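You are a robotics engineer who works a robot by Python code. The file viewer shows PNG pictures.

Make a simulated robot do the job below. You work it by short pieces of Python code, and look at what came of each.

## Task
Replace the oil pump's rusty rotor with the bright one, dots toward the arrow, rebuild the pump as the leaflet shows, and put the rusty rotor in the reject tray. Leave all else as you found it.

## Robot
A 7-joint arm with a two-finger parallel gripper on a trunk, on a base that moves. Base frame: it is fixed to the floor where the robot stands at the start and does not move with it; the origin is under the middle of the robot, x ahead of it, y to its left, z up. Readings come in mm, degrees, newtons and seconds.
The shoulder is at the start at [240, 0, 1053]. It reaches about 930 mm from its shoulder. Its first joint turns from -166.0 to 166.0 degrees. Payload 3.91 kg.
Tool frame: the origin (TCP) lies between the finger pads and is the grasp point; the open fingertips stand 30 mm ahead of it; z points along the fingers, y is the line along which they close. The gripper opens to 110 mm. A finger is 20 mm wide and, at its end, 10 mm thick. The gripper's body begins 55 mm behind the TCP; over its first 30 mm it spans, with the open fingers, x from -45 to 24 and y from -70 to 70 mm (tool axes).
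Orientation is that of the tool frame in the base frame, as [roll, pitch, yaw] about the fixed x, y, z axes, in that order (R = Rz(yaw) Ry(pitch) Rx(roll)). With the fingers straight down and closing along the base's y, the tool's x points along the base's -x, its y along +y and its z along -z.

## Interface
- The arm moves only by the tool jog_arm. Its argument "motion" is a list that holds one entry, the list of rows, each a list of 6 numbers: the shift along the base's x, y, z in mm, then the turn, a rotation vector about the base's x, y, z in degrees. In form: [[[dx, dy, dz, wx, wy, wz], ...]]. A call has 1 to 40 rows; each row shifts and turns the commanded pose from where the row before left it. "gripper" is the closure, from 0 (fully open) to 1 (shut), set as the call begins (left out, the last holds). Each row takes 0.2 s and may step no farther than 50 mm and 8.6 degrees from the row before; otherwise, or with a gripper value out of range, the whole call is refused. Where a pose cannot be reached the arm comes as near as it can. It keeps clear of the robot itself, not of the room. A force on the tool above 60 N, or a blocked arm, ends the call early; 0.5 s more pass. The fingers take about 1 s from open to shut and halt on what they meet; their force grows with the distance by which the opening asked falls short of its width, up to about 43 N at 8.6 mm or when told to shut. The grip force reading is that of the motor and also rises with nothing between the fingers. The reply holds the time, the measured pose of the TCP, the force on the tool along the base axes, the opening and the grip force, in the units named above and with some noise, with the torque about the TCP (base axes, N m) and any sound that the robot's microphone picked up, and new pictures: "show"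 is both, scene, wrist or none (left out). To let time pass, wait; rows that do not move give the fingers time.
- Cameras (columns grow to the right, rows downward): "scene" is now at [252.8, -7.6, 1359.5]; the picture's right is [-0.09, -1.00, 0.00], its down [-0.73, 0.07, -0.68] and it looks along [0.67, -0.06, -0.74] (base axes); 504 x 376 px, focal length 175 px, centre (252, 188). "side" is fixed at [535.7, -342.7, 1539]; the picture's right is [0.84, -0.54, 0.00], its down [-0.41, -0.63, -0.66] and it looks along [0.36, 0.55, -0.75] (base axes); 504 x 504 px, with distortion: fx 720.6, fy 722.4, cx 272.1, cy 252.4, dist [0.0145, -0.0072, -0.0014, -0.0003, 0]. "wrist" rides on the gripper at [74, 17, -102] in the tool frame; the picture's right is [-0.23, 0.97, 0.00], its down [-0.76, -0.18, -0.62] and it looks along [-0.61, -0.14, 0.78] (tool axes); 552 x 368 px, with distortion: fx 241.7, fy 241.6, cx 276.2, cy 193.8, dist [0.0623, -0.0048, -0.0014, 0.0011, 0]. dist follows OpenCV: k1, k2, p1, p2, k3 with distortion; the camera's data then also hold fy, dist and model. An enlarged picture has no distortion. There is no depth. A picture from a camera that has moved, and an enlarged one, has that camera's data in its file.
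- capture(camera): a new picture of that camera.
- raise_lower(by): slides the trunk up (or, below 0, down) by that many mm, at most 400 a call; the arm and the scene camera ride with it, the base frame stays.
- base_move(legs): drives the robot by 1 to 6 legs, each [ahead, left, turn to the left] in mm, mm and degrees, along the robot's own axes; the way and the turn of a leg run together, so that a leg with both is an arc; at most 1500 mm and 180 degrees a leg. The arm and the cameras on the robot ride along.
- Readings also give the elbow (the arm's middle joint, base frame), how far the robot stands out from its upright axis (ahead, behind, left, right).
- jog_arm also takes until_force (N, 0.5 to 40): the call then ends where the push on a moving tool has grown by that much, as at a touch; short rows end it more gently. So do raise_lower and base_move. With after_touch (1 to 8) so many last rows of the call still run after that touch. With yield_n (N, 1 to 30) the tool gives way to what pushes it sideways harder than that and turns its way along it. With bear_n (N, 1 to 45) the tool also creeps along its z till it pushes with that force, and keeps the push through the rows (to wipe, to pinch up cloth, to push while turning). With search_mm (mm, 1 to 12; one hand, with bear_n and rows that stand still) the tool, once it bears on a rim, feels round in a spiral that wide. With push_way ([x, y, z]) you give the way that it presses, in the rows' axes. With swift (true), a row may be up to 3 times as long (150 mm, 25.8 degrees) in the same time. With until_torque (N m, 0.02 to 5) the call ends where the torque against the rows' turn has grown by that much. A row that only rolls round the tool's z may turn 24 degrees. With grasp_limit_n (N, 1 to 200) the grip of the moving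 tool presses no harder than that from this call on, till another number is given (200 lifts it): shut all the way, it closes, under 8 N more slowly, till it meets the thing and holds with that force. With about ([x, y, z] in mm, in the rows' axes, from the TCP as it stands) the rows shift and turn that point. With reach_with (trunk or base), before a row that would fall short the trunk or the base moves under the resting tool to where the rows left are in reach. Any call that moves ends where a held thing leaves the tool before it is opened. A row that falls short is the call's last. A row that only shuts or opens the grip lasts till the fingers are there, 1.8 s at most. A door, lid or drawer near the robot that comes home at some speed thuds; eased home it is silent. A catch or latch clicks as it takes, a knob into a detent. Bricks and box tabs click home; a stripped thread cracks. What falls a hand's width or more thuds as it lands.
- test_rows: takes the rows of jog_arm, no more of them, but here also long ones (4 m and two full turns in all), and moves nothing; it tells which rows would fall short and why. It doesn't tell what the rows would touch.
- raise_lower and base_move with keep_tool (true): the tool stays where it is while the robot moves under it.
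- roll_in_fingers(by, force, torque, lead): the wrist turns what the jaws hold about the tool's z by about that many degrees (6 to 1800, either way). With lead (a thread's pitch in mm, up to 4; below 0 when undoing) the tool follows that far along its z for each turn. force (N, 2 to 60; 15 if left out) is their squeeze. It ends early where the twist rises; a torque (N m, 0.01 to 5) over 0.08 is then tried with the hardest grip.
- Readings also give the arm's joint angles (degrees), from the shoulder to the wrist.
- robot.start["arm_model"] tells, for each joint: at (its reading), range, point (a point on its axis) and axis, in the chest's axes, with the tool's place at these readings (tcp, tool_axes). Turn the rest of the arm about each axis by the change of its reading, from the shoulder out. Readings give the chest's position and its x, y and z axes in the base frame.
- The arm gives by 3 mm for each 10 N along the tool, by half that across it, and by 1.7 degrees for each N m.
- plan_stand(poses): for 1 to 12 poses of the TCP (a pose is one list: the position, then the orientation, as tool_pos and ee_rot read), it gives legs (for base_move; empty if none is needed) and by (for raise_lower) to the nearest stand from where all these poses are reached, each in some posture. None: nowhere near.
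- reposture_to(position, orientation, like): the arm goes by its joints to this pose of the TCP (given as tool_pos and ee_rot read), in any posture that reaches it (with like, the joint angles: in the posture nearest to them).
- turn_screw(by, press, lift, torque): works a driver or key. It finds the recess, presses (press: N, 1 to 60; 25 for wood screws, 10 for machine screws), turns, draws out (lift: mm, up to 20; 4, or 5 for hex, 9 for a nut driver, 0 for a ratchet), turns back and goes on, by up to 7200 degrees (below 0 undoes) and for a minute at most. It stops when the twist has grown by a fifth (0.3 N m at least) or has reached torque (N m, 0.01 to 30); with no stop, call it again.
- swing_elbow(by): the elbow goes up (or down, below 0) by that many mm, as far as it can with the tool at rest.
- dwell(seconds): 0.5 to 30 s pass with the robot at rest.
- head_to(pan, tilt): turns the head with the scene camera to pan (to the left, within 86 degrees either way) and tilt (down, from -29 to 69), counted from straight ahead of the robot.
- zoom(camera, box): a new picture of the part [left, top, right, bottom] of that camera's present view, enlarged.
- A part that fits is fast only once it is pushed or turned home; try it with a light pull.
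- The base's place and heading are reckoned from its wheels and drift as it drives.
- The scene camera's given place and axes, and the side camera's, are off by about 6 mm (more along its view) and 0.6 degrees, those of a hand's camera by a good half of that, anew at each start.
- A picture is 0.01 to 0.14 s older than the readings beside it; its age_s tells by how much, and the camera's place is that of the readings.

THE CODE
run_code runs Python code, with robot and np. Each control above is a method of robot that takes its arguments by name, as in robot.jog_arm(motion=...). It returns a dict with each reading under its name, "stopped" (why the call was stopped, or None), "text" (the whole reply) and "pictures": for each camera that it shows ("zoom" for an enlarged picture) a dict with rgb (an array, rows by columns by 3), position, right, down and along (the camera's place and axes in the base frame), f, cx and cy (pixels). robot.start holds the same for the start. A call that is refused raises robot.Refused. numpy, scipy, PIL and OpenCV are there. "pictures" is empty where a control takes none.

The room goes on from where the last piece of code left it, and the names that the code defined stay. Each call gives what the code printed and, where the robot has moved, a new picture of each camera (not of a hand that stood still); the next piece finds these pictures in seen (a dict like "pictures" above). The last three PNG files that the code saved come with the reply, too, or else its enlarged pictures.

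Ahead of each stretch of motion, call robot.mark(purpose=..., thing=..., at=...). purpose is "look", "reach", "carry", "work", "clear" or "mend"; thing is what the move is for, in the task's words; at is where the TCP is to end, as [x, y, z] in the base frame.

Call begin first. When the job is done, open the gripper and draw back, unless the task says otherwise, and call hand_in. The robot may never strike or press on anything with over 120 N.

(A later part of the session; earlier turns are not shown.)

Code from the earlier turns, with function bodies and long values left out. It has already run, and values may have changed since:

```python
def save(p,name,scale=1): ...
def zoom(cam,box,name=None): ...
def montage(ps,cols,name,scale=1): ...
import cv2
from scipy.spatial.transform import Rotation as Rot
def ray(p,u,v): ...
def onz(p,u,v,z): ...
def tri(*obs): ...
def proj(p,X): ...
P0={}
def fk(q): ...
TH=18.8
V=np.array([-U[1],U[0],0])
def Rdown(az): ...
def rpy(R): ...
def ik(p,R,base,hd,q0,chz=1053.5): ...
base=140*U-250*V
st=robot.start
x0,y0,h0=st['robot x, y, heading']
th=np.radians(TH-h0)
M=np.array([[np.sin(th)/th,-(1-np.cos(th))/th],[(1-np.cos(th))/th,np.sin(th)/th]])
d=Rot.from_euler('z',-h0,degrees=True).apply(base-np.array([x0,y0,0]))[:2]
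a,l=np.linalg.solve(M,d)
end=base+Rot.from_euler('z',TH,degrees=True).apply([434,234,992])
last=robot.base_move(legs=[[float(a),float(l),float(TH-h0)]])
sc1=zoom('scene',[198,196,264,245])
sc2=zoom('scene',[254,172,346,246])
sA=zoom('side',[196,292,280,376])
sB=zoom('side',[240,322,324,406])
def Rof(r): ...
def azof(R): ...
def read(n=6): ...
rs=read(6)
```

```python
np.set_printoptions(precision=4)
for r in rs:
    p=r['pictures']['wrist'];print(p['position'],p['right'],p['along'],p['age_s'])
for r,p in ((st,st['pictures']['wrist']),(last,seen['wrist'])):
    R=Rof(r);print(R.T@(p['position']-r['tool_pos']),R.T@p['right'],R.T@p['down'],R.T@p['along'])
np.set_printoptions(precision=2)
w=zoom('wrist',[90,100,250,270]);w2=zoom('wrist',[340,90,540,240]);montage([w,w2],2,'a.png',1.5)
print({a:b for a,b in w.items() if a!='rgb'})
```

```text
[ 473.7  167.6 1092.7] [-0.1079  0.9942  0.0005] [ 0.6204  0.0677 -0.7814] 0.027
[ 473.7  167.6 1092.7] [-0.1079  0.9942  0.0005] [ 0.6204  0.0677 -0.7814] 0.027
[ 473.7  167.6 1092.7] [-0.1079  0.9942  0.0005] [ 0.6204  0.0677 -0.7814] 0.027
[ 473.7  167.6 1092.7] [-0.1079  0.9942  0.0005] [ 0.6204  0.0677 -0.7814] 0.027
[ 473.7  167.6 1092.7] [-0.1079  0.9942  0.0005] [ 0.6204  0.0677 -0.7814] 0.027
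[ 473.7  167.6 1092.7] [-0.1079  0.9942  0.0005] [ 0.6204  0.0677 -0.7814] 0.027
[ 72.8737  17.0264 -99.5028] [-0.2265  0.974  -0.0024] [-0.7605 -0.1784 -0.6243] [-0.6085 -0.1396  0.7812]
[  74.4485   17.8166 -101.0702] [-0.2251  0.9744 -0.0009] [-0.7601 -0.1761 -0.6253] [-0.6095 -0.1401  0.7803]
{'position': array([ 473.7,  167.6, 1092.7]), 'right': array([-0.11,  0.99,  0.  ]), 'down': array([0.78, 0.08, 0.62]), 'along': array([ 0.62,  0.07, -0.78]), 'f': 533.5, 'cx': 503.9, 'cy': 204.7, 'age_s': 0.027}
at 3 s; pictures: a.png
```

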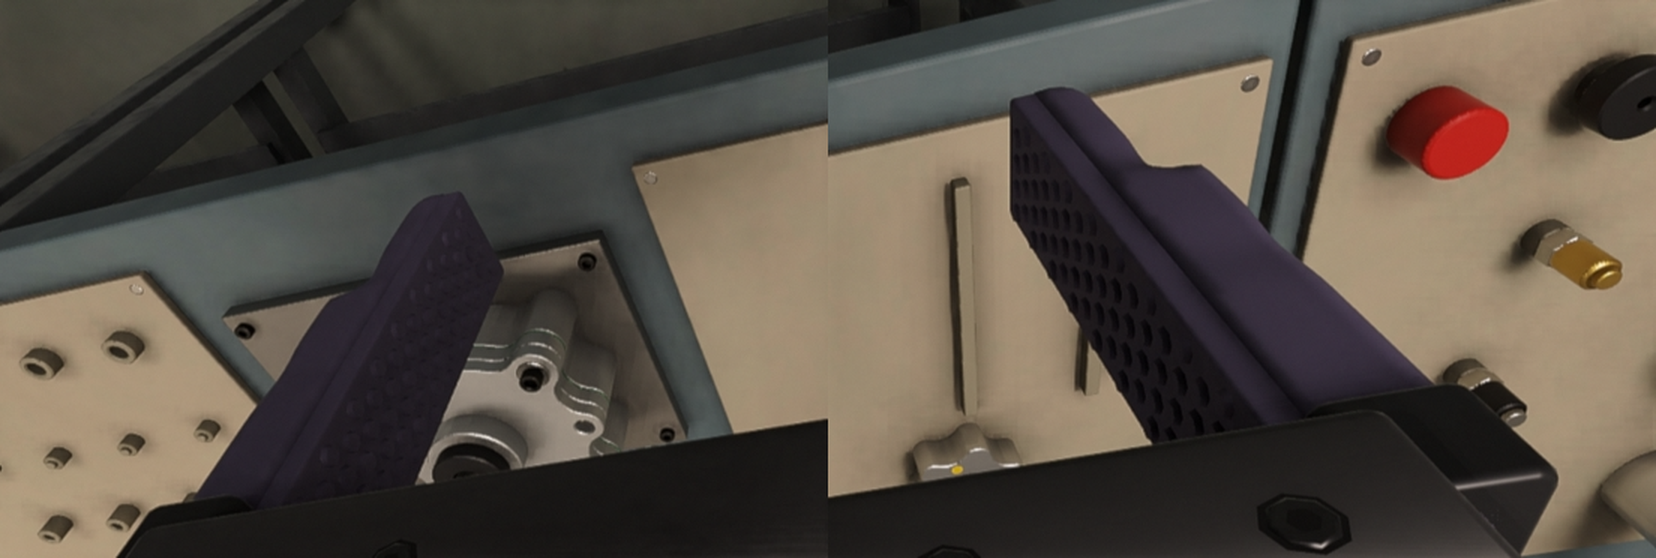

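```python
LOG=[(np.array(st['tool_pos']),Rof(st),st['pictures']['wrist']),(np.array(last['tool_pos']),Rof(last),seen['wrist'])]
def Rcam(p):
    M=np.column_stack([p['right'],p['down'],p['along']]);u,s,vt=np.linalg.svd(M);return u@vt
def fitmount():
    global Rm,tm
    Rm=Rot.from_matrix([R.T@Rcam(p) for _,R,p in LOG]).mean().as_matrix()
    tm=np.mean([R.T@(p['position']-t) for t,R,p in LOG]+[[74,17,-102]],0)
fitmount()
def toolpose(p):
    R=Rcam(p)@Rm.T
    return p['position']-R@tm,R
def pose():
    return toolpose(robot.capture(camera='wrist')['pictures']['wrist'])
def after(r,log=True,quiet=False):
    global last
    last=r
    p=robot.capture(camera='wrist')['pictures']['wrist']
    if log: LOG.append((np.array(r['tool_pos']),Rof(r),{k:v for k,v in p.items() if k!='rgb'}))
    t,R=toolpose(p)
    if not quiet:
        print('t',r['time_s'],'pos',t,'az %.1f'%azof(R),'z',R[:,2].round(3),'F',r['contact_force'],'T',r['torque'],'w',r['gripper_width'],'g',r['grip_force'],'q7',r['joint angles'][6],'stop:',r['stopped'])
        known=('time_s','tool_pos','ee_rot','contact_force','torque','gripper_width','grip_force','joint angles','elbow','trunk travel','robot x','stands out','chest','head pan')
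        for ln in r['text'].split('\n'):
            if ln.strip() and not ln.startswith(known): print('   >',ln)
    return r
def rows_for(p0,R0,wps,vmax=36.,wmax=7.5,blend=True):
    # wps: list of (pos,R). smooth polyline with eased ends
    P=[np.array(p0,float)]+[np.array(w[0],float) for w in wps]
    Rs=[R0]+[w[1] for w in wps]
    rv=[Rot.from_matrix(Rs[i+1]@Rs[i].T).as_rotvec(degrees=True) for i in range(len(wps))]
    L=[max(np.linalg.norm(P[i+1]-P[i])/vmax,np.linalg.norm(rv[i])/wmax,1e-6) for i in range(len(wps))]
    S=np.r_[0,np.cumsum(L)];T=S[-1]
    if T<=0.5: prof=np.ones(1 if T<0.15 else 2)
    else:
        n=int(np.ceil(T+1.2));prof=np.ones(n);prof[0]=0.45;prof[-1]=0.35
        if n>4: prof[-2]=0.75; 
        while prof.sum()<T: prof=np.insert(prof,1,1.)
    s=np.cumsum(prof)/prof.sum()*T
    rows=[];pp,RR=P[0],R0
    for x in s:
        i=min(np.searchsorted(S,x-1e-9)-1,len(L)-1);i=max(i,0);f=(x-S[i])/L[i]
        p=P[i]+f*(P[i+1]-P[i]);R=Rot.from_rotvec(rv[i]*f,degrees=True).as_matrix()@Rs[i]
        rows.append(np.r_[p-pp,Rot.from_matrix(R@RR.T).as_rotvec(degrees=True)].tolist());pp,RR=p,R
    return rows
def go(wps,width=None,vmax=36.,wmax=7.5,still=0,quiet=False,**kw):
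    p0,R0=pose()
    rows=rows_for(p0,R0,wps,vmax,wmax)+[[0]*6]*still
    if width is not None: kw['gripper']=float(np.clip(1-width/110.,0,1))
    return after(robot.jog_arm(motion=[rows],**kw),quiet=quiet)
def wproj(p,X):
    K=np.array([[p['f'],0,p['cx']],[0,p['fy'],p['cy']],[0,0,1]])
    q=(np.atleast_2d(X)-p['position'])@Rcam(p)
    return cv2.projectPoints(q.astype(float),np.zeros(3),np.zeros(3),K,np.array(p['dist'],float))[0][:,0]
FULL={'wrist':(552,368),'side':(504,504),'scene':(504,376)}
def look(cam,X,half,name=None,scale=1):
    # enlarged picture round the world point X, half = half width in source pixels
    p=robot.capture(camera=cam)['pictures'][cam]
    u,v=(wproj(p,X)[0] if 'dist' in p else proj(p,X))
    W,H=FULL[cam];hw=half;hh=half*H/W
    u=np.clip(u,hw,W-hw);v=np.clip(v,hh,H-hh)
    z=zoom(cam,[float(u-hw),float(v-hh),float(u+hw),float(v+hh)])
    z['cam']=cam
    if name: save(z,name,scale)
    return z
print(pose())
robot.mark(purpose='reach',thing='cover screw',at=[759,17,863])
go([([715,70,945],Rdown(-150))],width=70)
print(last['text'])
wA=look('wrist',[775,65,835],100,'a.png',2)
```

```text
(array([548.96, 175.47, 991.77]), array([[-0.94, -0.33, -0.  ],
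       [-0.33,  0.94, -0.  ],
       [ 0.  , -0.  , -1.  ]]))
t 4.6 pos [715.15  69.8  944.75] az -149.9 z [ 0. -0. -1.] F [0.4, -0.2, -0.6] T [-0.02, 0.0, -0.01] w 69.7 g 0.1 q7 117.1 stop: None
   > joints allow a turn about the tool's z of: [60.0, -70.0]
time_s: 4.6
tool_pos: [715.5, 72.3, 945.2]
ee_rot: [-180.0, 0.2, -149.9]
contact_force: [0.4, -0.2, -0.6]
torque: [-0.02, 0.0, -0.01]
gripper_width: 69.7
grip_force: 0.1
joint angles: [-84.3, 103.1, 77.5, 135.0, 72.2, 89.3, 117.1]
elbow: [392.4, 238.2, 1144.8]
joints allow a turn about the tool's z of: [60.0, -70.0]
trunk travel left (down, up): [-568.0, 114.0]
robot x, y, heading: [215.5, -187.7, 19.3]
stands out: [608.0, 340.0, 417.0, 340.0]
chest position: [348.6, -142.5, 1053.8]
chest axes: [[0.944, 0.33, 0.0], [-0.33, 0.944, 0.0001], [0.0, -0.0001, 1.0]]
head pan, tilt: [-5.3, 47.5]
at 5 s; pictures: scene, wrist, side, a.png
```

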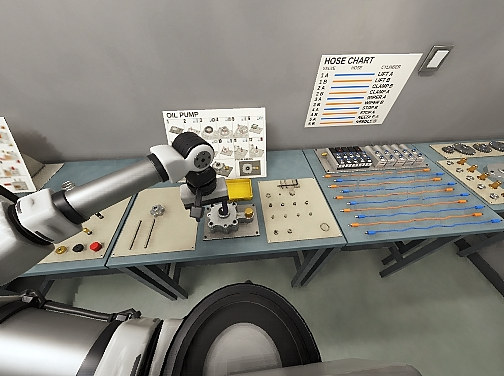

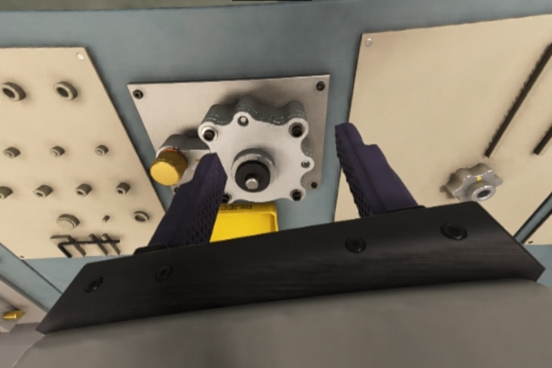

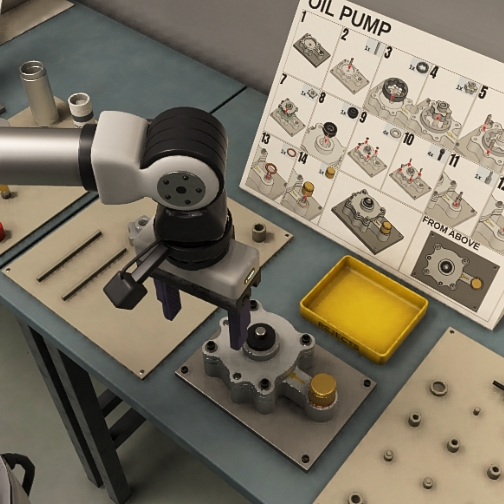

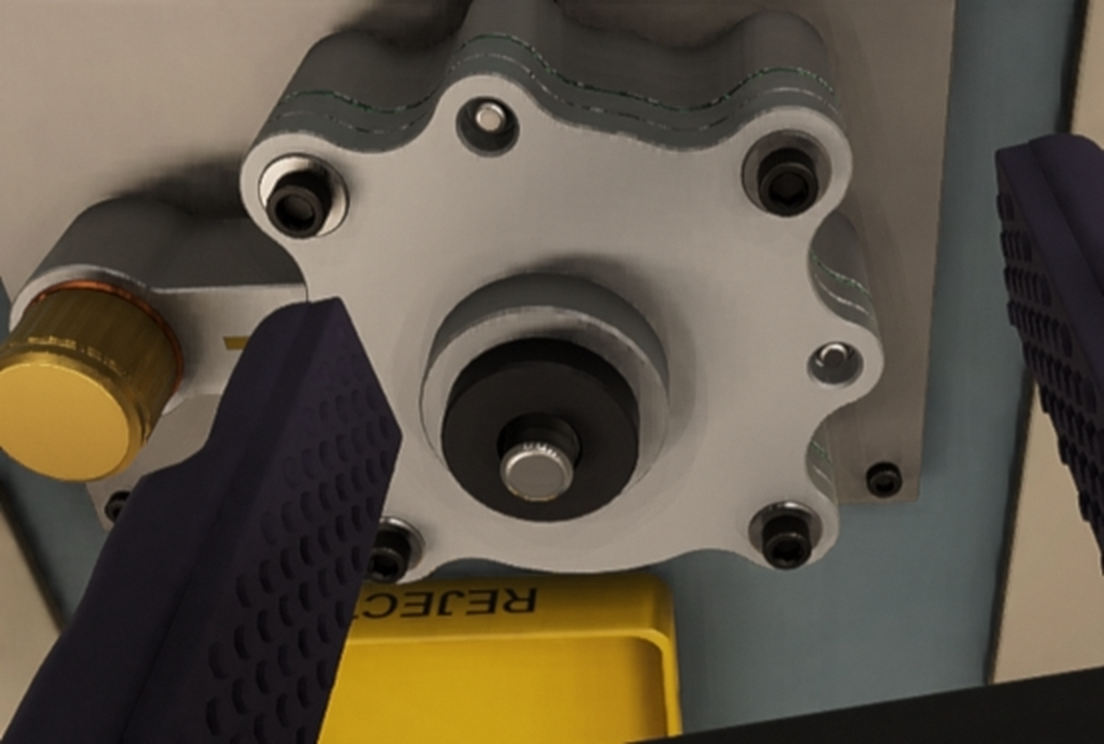

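```python
import time
from scipy import ndimage as ndi
F={'sBL':[806.4,118.6,837.8],'sFL':[733.5,93.9,837.8],'sFR':[759.2,17.2,837.8],'sBR':[832.3,42.2,837.8],'shaft':[783.9,64.7,860.9],'d1':[766.9,114.6,831],'d2':[739,44.4,831]}
for k in ['matBL','matFL','ring','t1','t2','t3','w1','w2','w3','p1','plFL','plFR','cap']: F[k]=P0[k]
F['t4']=2*P0['t3']-P0['t2'];F['w4']=2*P0['w3']-P0['w2'];F['p2']=P0['p1']-50*V
F['mFR']=[659.1,140.3,779.6];F['rotor']=[766.1,345,803.6];F['tube']=[898.2,250.4,799.6]
F={k:np.array(v,float) for k,v in F.items()}
def visible(cam,X,m=6):
    p=robot.capture(camera=cam)['pictures'][cam]
    if (X-p['position'])@p['along']<20: return False
    u,v=(wproj(p,X)[0] if 'dist' in p else proj(p,X));W,H=FULL[cam]
    return m<u<W-m and m<v<H-m
def grab(cam,names):
    out={}
    p=robot.capture(camera=cam)['pictures'][cam];W,H=FULL[cam]
    for k in names:
        X=F[k]
        if (X-p['position'])@p['along']<20: continue
        u,v=(wproj(p,X)[0] if 'dist' in p else proj(p,X))
        if not(6<u<W-6 and 6<v<H-6): continue
        hw,hh=W/12,H/12
        u=np.clip(u,hw,W-hw);v=np.clip(v,hh,H-hh)
        z=zoom(cam,[float(u-hw),float(v-hh),float(u+hw),float(v+hh)]);z['cam']=cam;out[k]=z
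    return out
def ortho(z,X,half=16,res=0.125,gain=1.0):
    # top view of plane through X: image right = -V... use base axes: right=-y, up=+x
    n=int(2*half/res);g=(np.arange(n)-(n-1)/2)*res
    G=np.stack([X[0]-g[:,None]+0*g[None,:],X[1]-g[None,:]+0*g[:,None],np.full((n,n),X[2])],-1)
    uv=proj(z,G.reshape(-1,3)).reshape(n,n,2).astype(np.float32)-0.5
    im=cv2.remap(z['rgb'].astype(np.uint8),uv[...,0],uv[...,1],cv2.INTER_CUBIC)
    return im
def sheet(items,cols,name,gamma=0.7):
    ims=[]
    for lab,im in items:
        im=np.ascontiguousarray((255*(im/255.)**gamma).astype(np.uint8))
        cv2.putText(im,lab,(3,14),cv2.FONT_HERSHEY_SIMPLEX,0.5,(255,0,0),1);ims.append({'rgb':im})
    montage(ims,cols,name)
t0=time.time()
VIEWS={'w1':grab('wrist',F),'side':grab('side',F),'sc':grab('scene',F)}
print(time.time()-t0)
for vn,fn in (('w1','a.png'),('side','b.png'),('sc','c.png')):
    sheet([(k,ortho(z,F[k])) for k,z in VIEWS[vn].items()],7,fn)
```

```text
57.04938578605652
at 5 s; pictures: a.png, b.png, c.png
```

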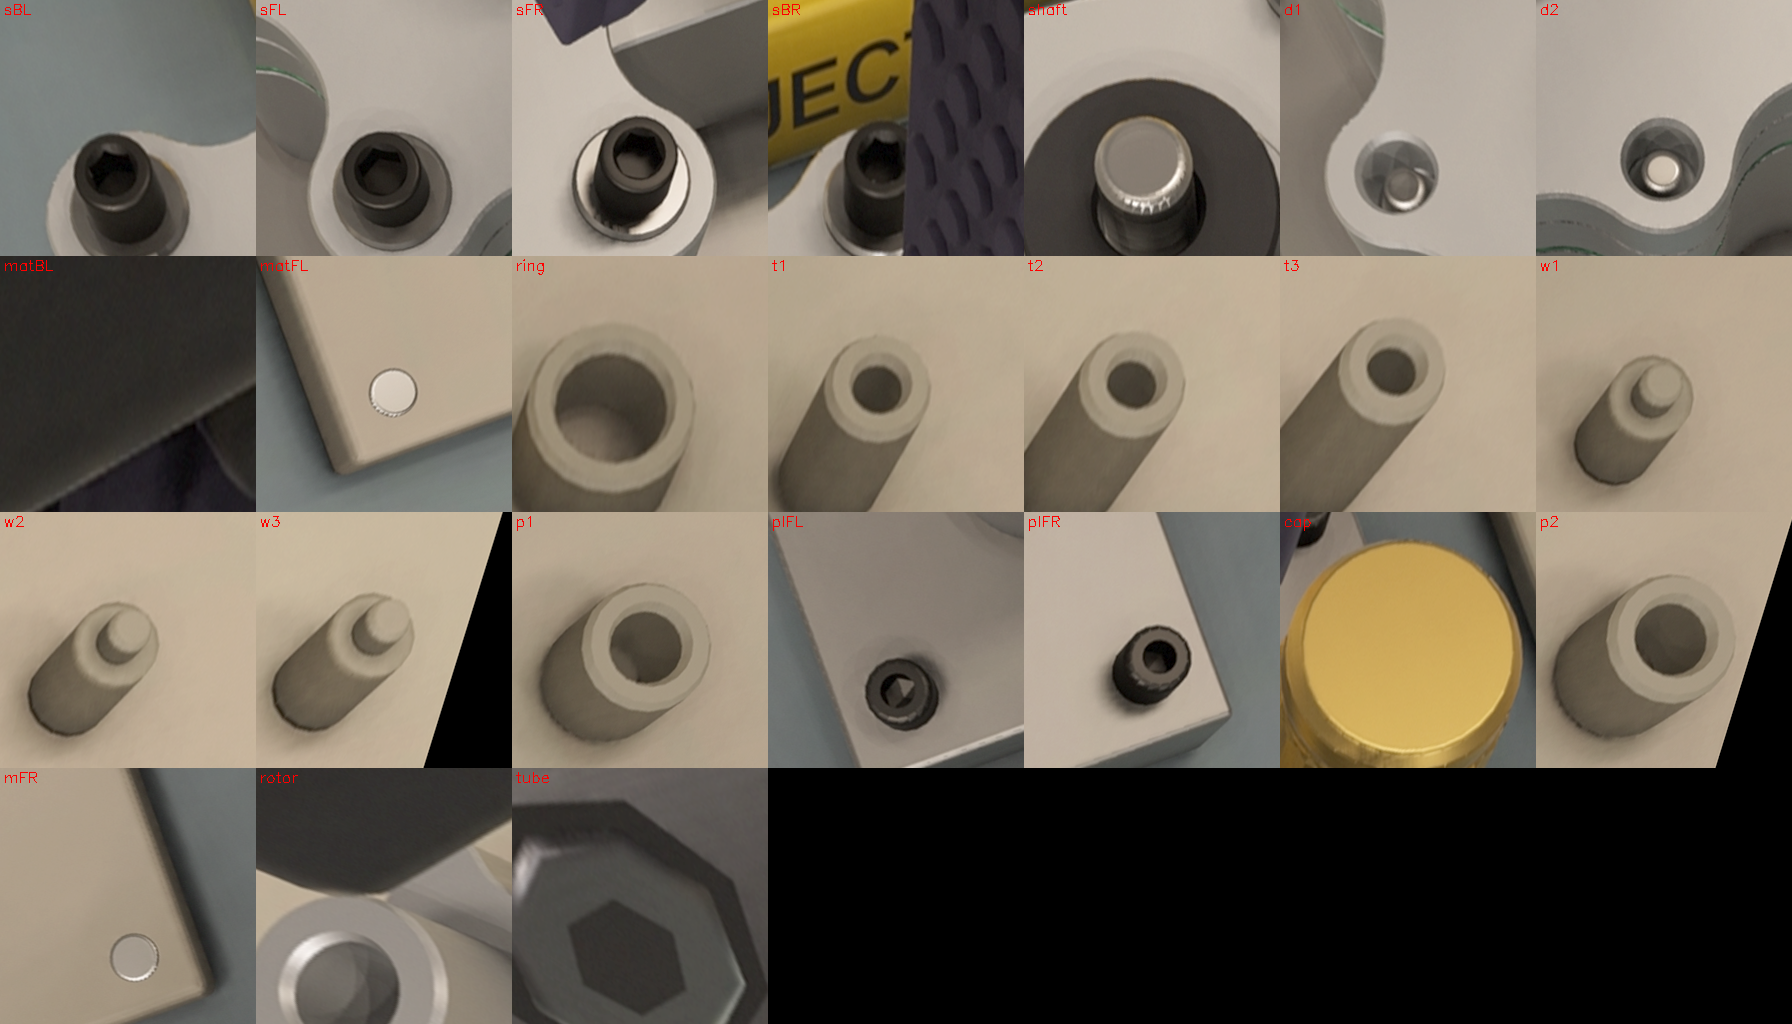

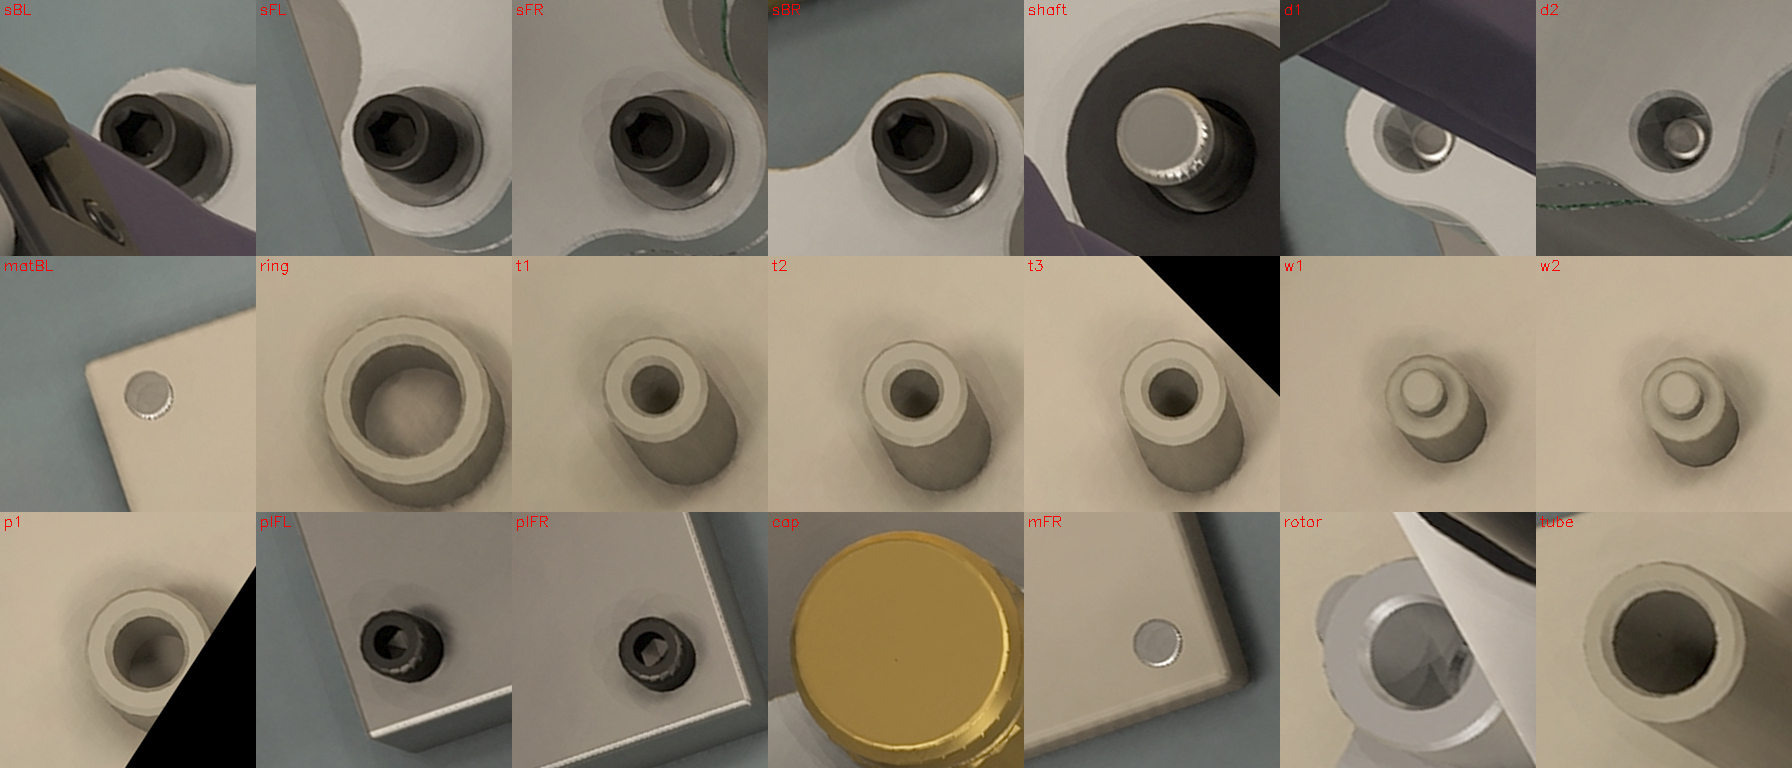

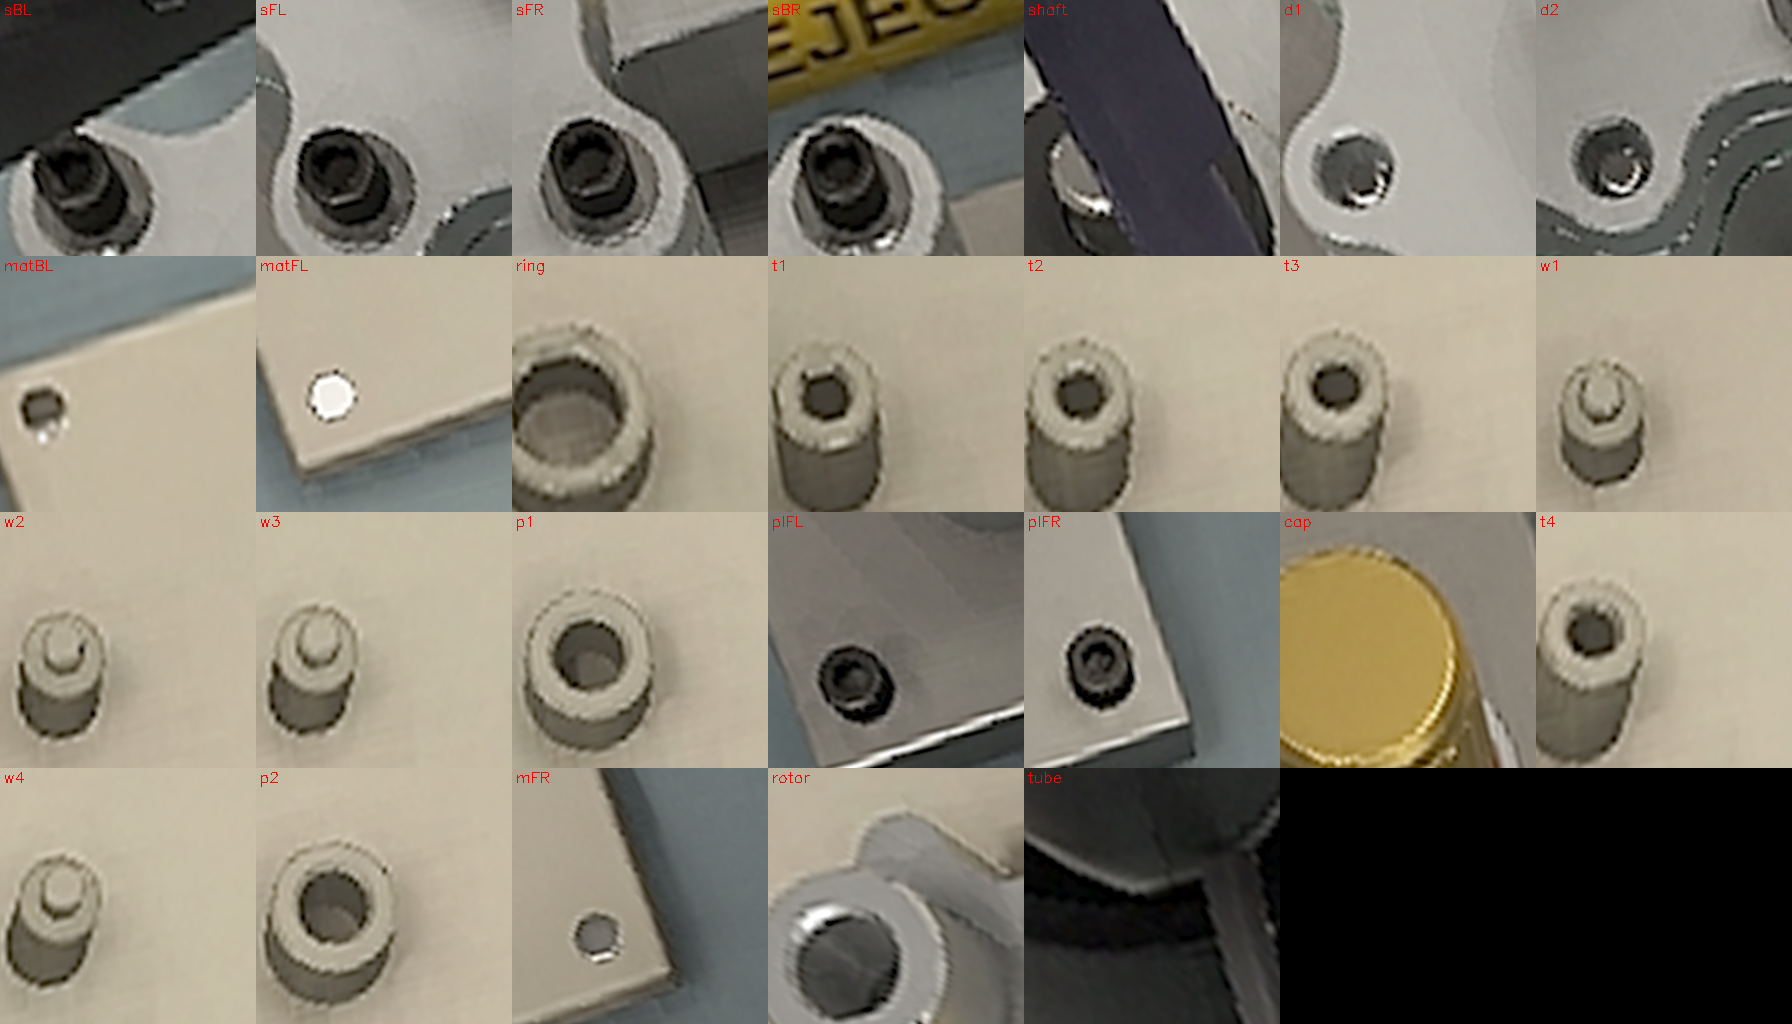

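```python
RES=0.125
def circfit(im,rr,pol,c0=None,srch=70,clip=6,res=RES,arc=None):
    g=ndi.gaussian_filter(im.astype(float),(1.0,1.0,0))
    L=g.mean(2);gy,gx=np.gradient(L)
    n=im.shape[0];c0=np.array([(n-1)/2]*2) if c0 is None else np.array(c0,float)
    a=np.linspace(0,2*np.pi,72,endpoint=False) if arc is None else np.radians(np.linspace(arc[0],arc[1],72))
    ca,sa=np.cos(a),np.sin(a)
    def score(cx,cy,r,order=1):
        x=cx[...,None]+r*ca;y=cy[...,None]+r*sa
        d=ndi.map_coordinates(gx,[y,x],order=order)*ca+ndi.map_coordinates(gy,[y,x],order=order)*sa
        t=-ndi.map_coordinates(gx,[y,x],order=order)*sa+ndi.map_coordinates(gy,[y,x],order=order)*ca
        d=np.abs(d) if pol==0 else d*pol
        return (np.tanh((d-0.7*np.abs(t))/clip)).clip(-0.2,1).mean(-1)
    best=(-9,)
    xs=np.arange(-srch,srch+1,1.5);CX,CY=np.meshgrid(c0[0]+xs,c0[1]+xs)
    for r in np.arange(rr[0]/res,rr[1]/res+0.1,1.0):
        s=score(CX,CY,r,0);i=np.unravel_index(s.argmax(),s.shape)
        if s[i]>best[0]: best=(s[i],CX[i],CY[i],r)
    _,cx,cy,r0=best;best=(-9,)
    xs=np.arange(-2,2.01,0.25);CX,CY=np.meshgrid(cx+xs,cy+xs)
    for r in np.arange(max(r0-1.5,rr[0]/res),min(r0+1.5,rr[1]/res)+0.01,0.25):
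        s=score(CX,CY,r);i=np.unravel_index(s.argmax(),s.shape)
        if s[i]>best[0]: best=(s[i],CX[i],CY[i],r)
    return best
def spec(k):
    if k[0]=='s' and k!='shaft': return (4.7,5.0),1,6
    if k=='shaft': return (4.4,5.0),0,3
    if k in('d1','d2'): return (5.0,5.4),1,8
    if k.startswith('m'): return (2.7,3.1),0,8
    if k=='ring': return (6.8,7.3),1,8
    if k in('t1','t2','t3','t4'): return (2.9,3.3),1,12
    if k in('w1','w2','w3','w4'): return (5.0,5.5),0,2
    if k in('p1','p2'): return (4.3,4.7),1,10
    if k.startswith('pl'): return (4.0,4.3),1,8
    if k=='cap': return (12.8,13.4),0,3
    if k=='rotor': return (6.2,6.8),1,6
    if k=='tube': return (6.2,6.7),1,10
OBS={}
def measure(vn,names=None,srch=70,name='a.png',corr=lambda z:z):
    items=[]
    for k,z in VIEWS[vn].items():
        if names and k not in names: continue
        zz=corr(z);X=F[k];im=ortho(zz,X);n=im.shape[0]
        rr,pol,clip=spec(k)
        s,cx,cy,r=circfit(im,rr,pol,srch=srch,clip=clip)
        Xp=X+np.array([-(cy-(n-1)/2)*RES,-(cx-(n-1)/2)*RES,0])
        uv=proj(zz,Xp)
        OBS[(vn,k)]=dict(z={a:b for a,b in z.items() if a!='rgb'},uv=uv,s=s,r=r*RES,Xp=Xp)
        im=im.copy();cv2.circle(im,(int(cx*16),int(cy*16)),int(r*16),(0,255,0),1,cv2.LINE_AA,4)
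        items.append(('%s %.2f r%.2f'%(k,s,r*RES),im))
    sheet(items,7,name)
measure('w1',name='a.png');measure('side',name='b.png');measure('sc',name='c.png',srch=90)
```

```text
at 5 s; pictures: a.png, b.png, c.png
```

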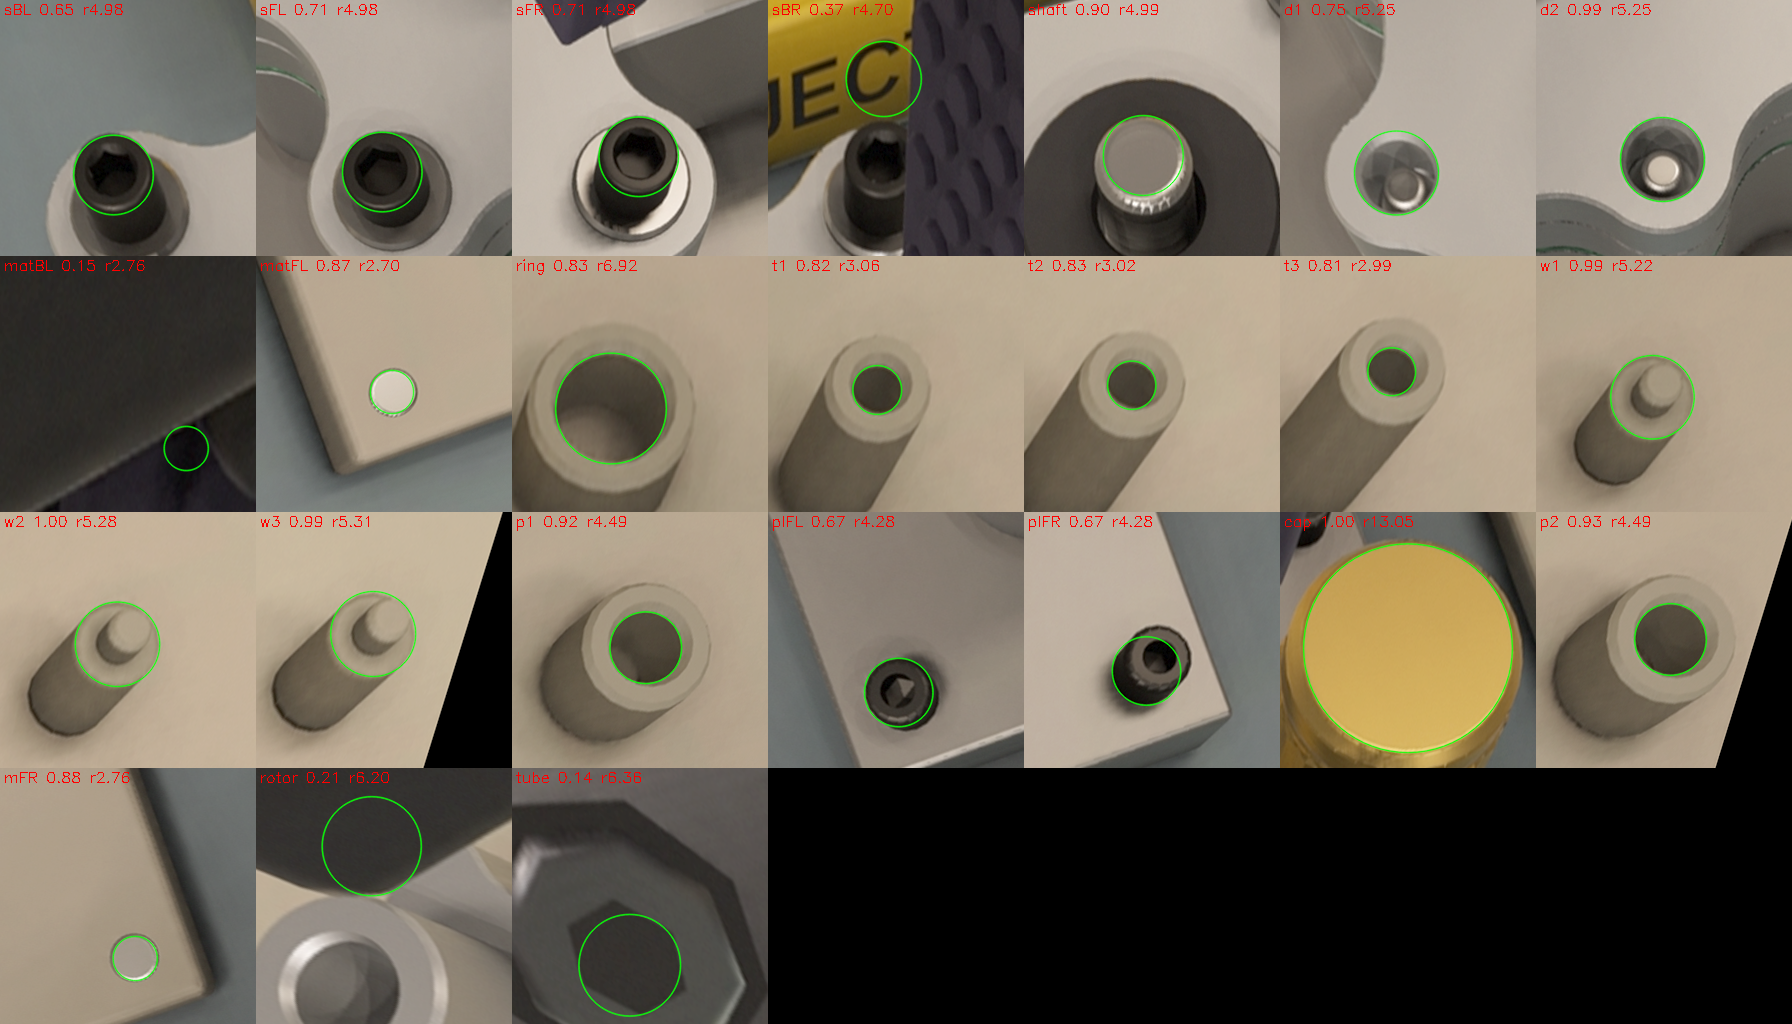

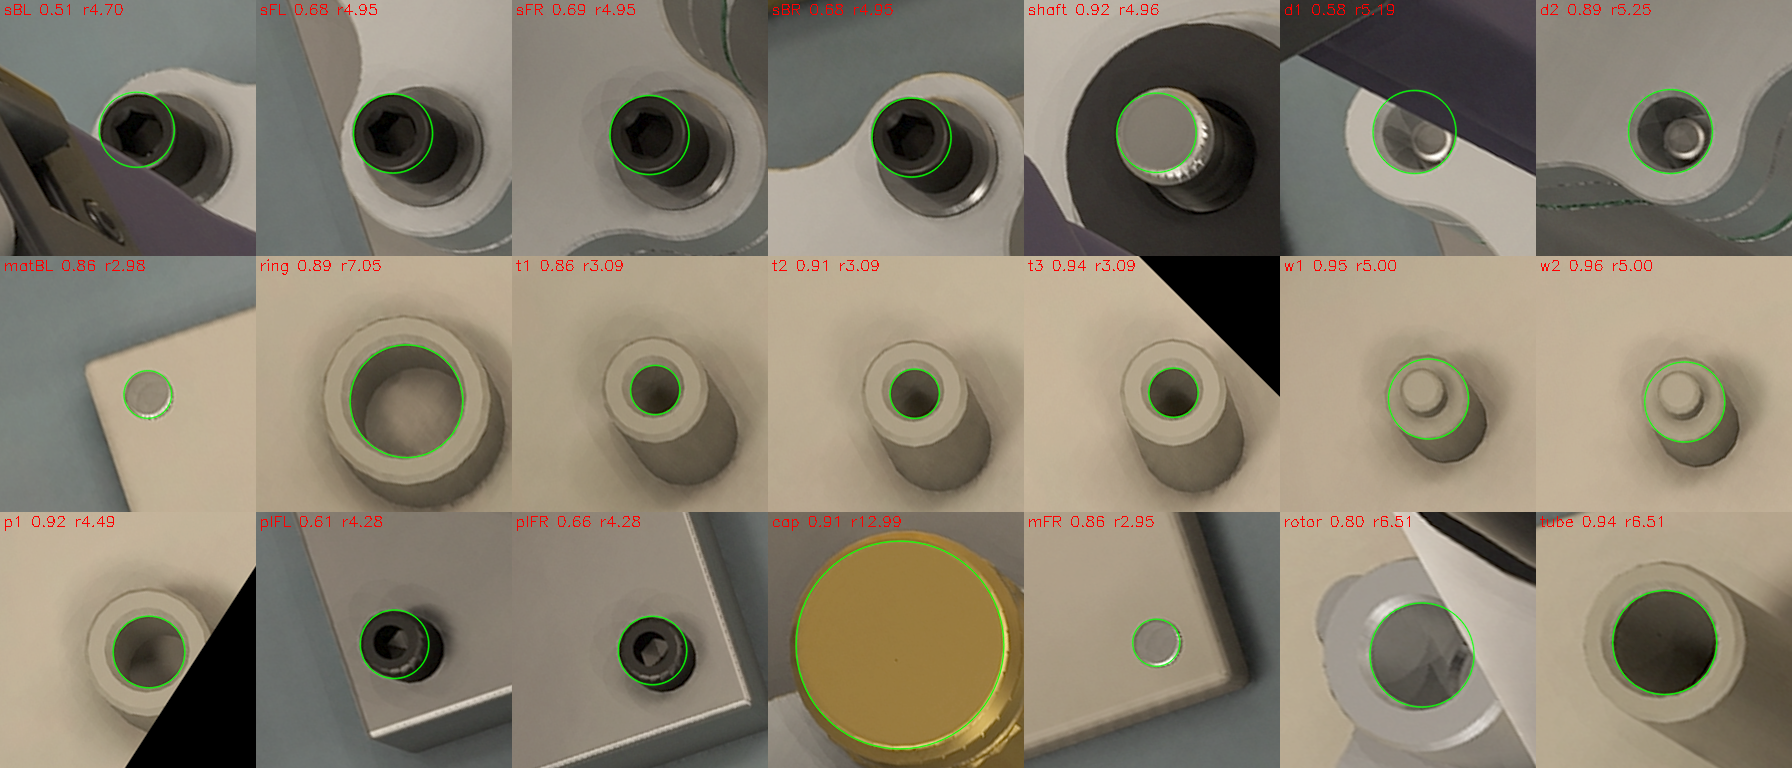

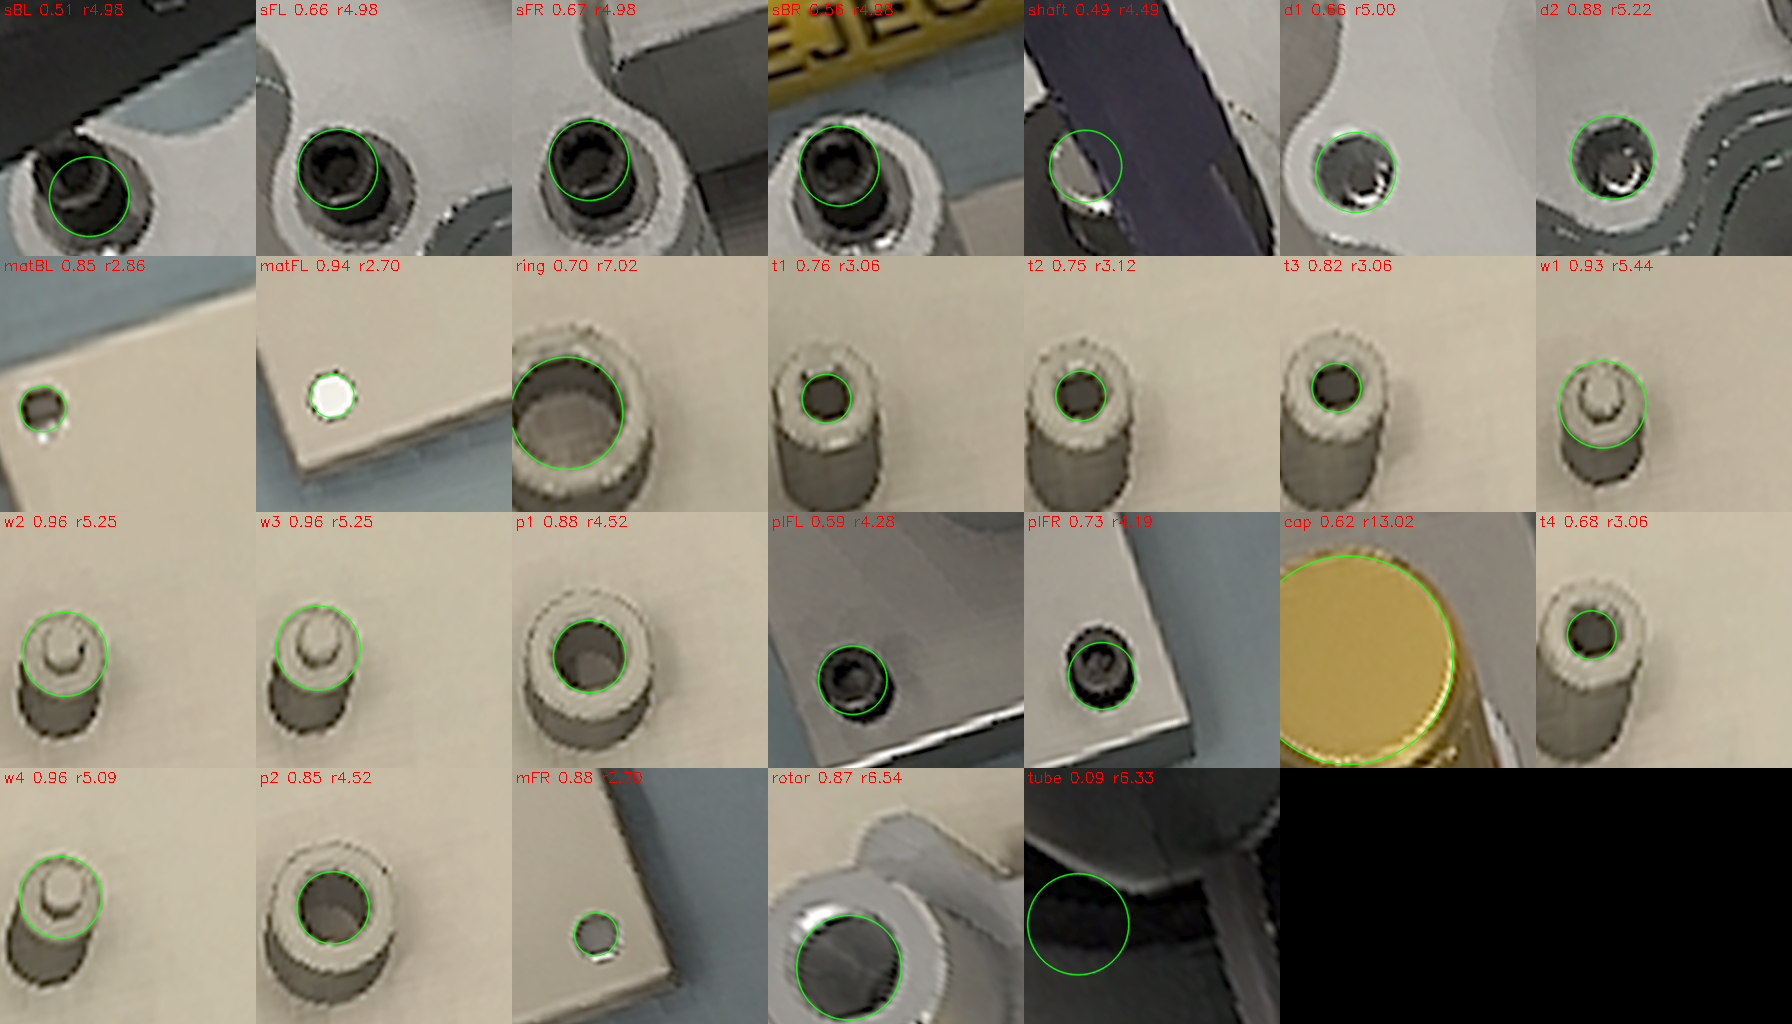

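```python
def drop(vn,ks):
    for k in ks: OBS.pop((vn,k),None)
drop('w1',['sBR','matBL','plFL','plFR','rotor','tube']);drop('side',['sBL','plFL','plFR']);drop('sc',['sBL','shaft','plFL','plFR','tube','d1','cap'])
def toolpt(X):
    t,R=pose();return t+R@np.array(X,float)
FING={}
def fingers(w):
    FING[w]=[look('wrist',toolpt([0,s*w/2,28]),46) for s in (-1,1)]
    return FING[w]
fingers(69.7)
go([([757,13,900],Rdown(-75))],width=24)
VIEWS['w2']=grab('wrist',[k for k in F if not k.startswith('pl')])
measure('w2',name='a.png')
fingers(24)
montage(FING[69.7]+FING[24],2,'b.png',1.5)
```

```text
t 7.5 pos [758.14  11.9  900.85] az -75.2 z [-0.01 -0.   -1.  ] F [-0.4, -1.2, -0.5] T [0.03, 0.02, 0.0] w 24.5 g 0.0 q7 32.0 stop: None
   > joints allow a turn about the tool's z of: [140.0, -100.0]
at 7 s; pictures: scene, wrist, side, a.png, b.png
```

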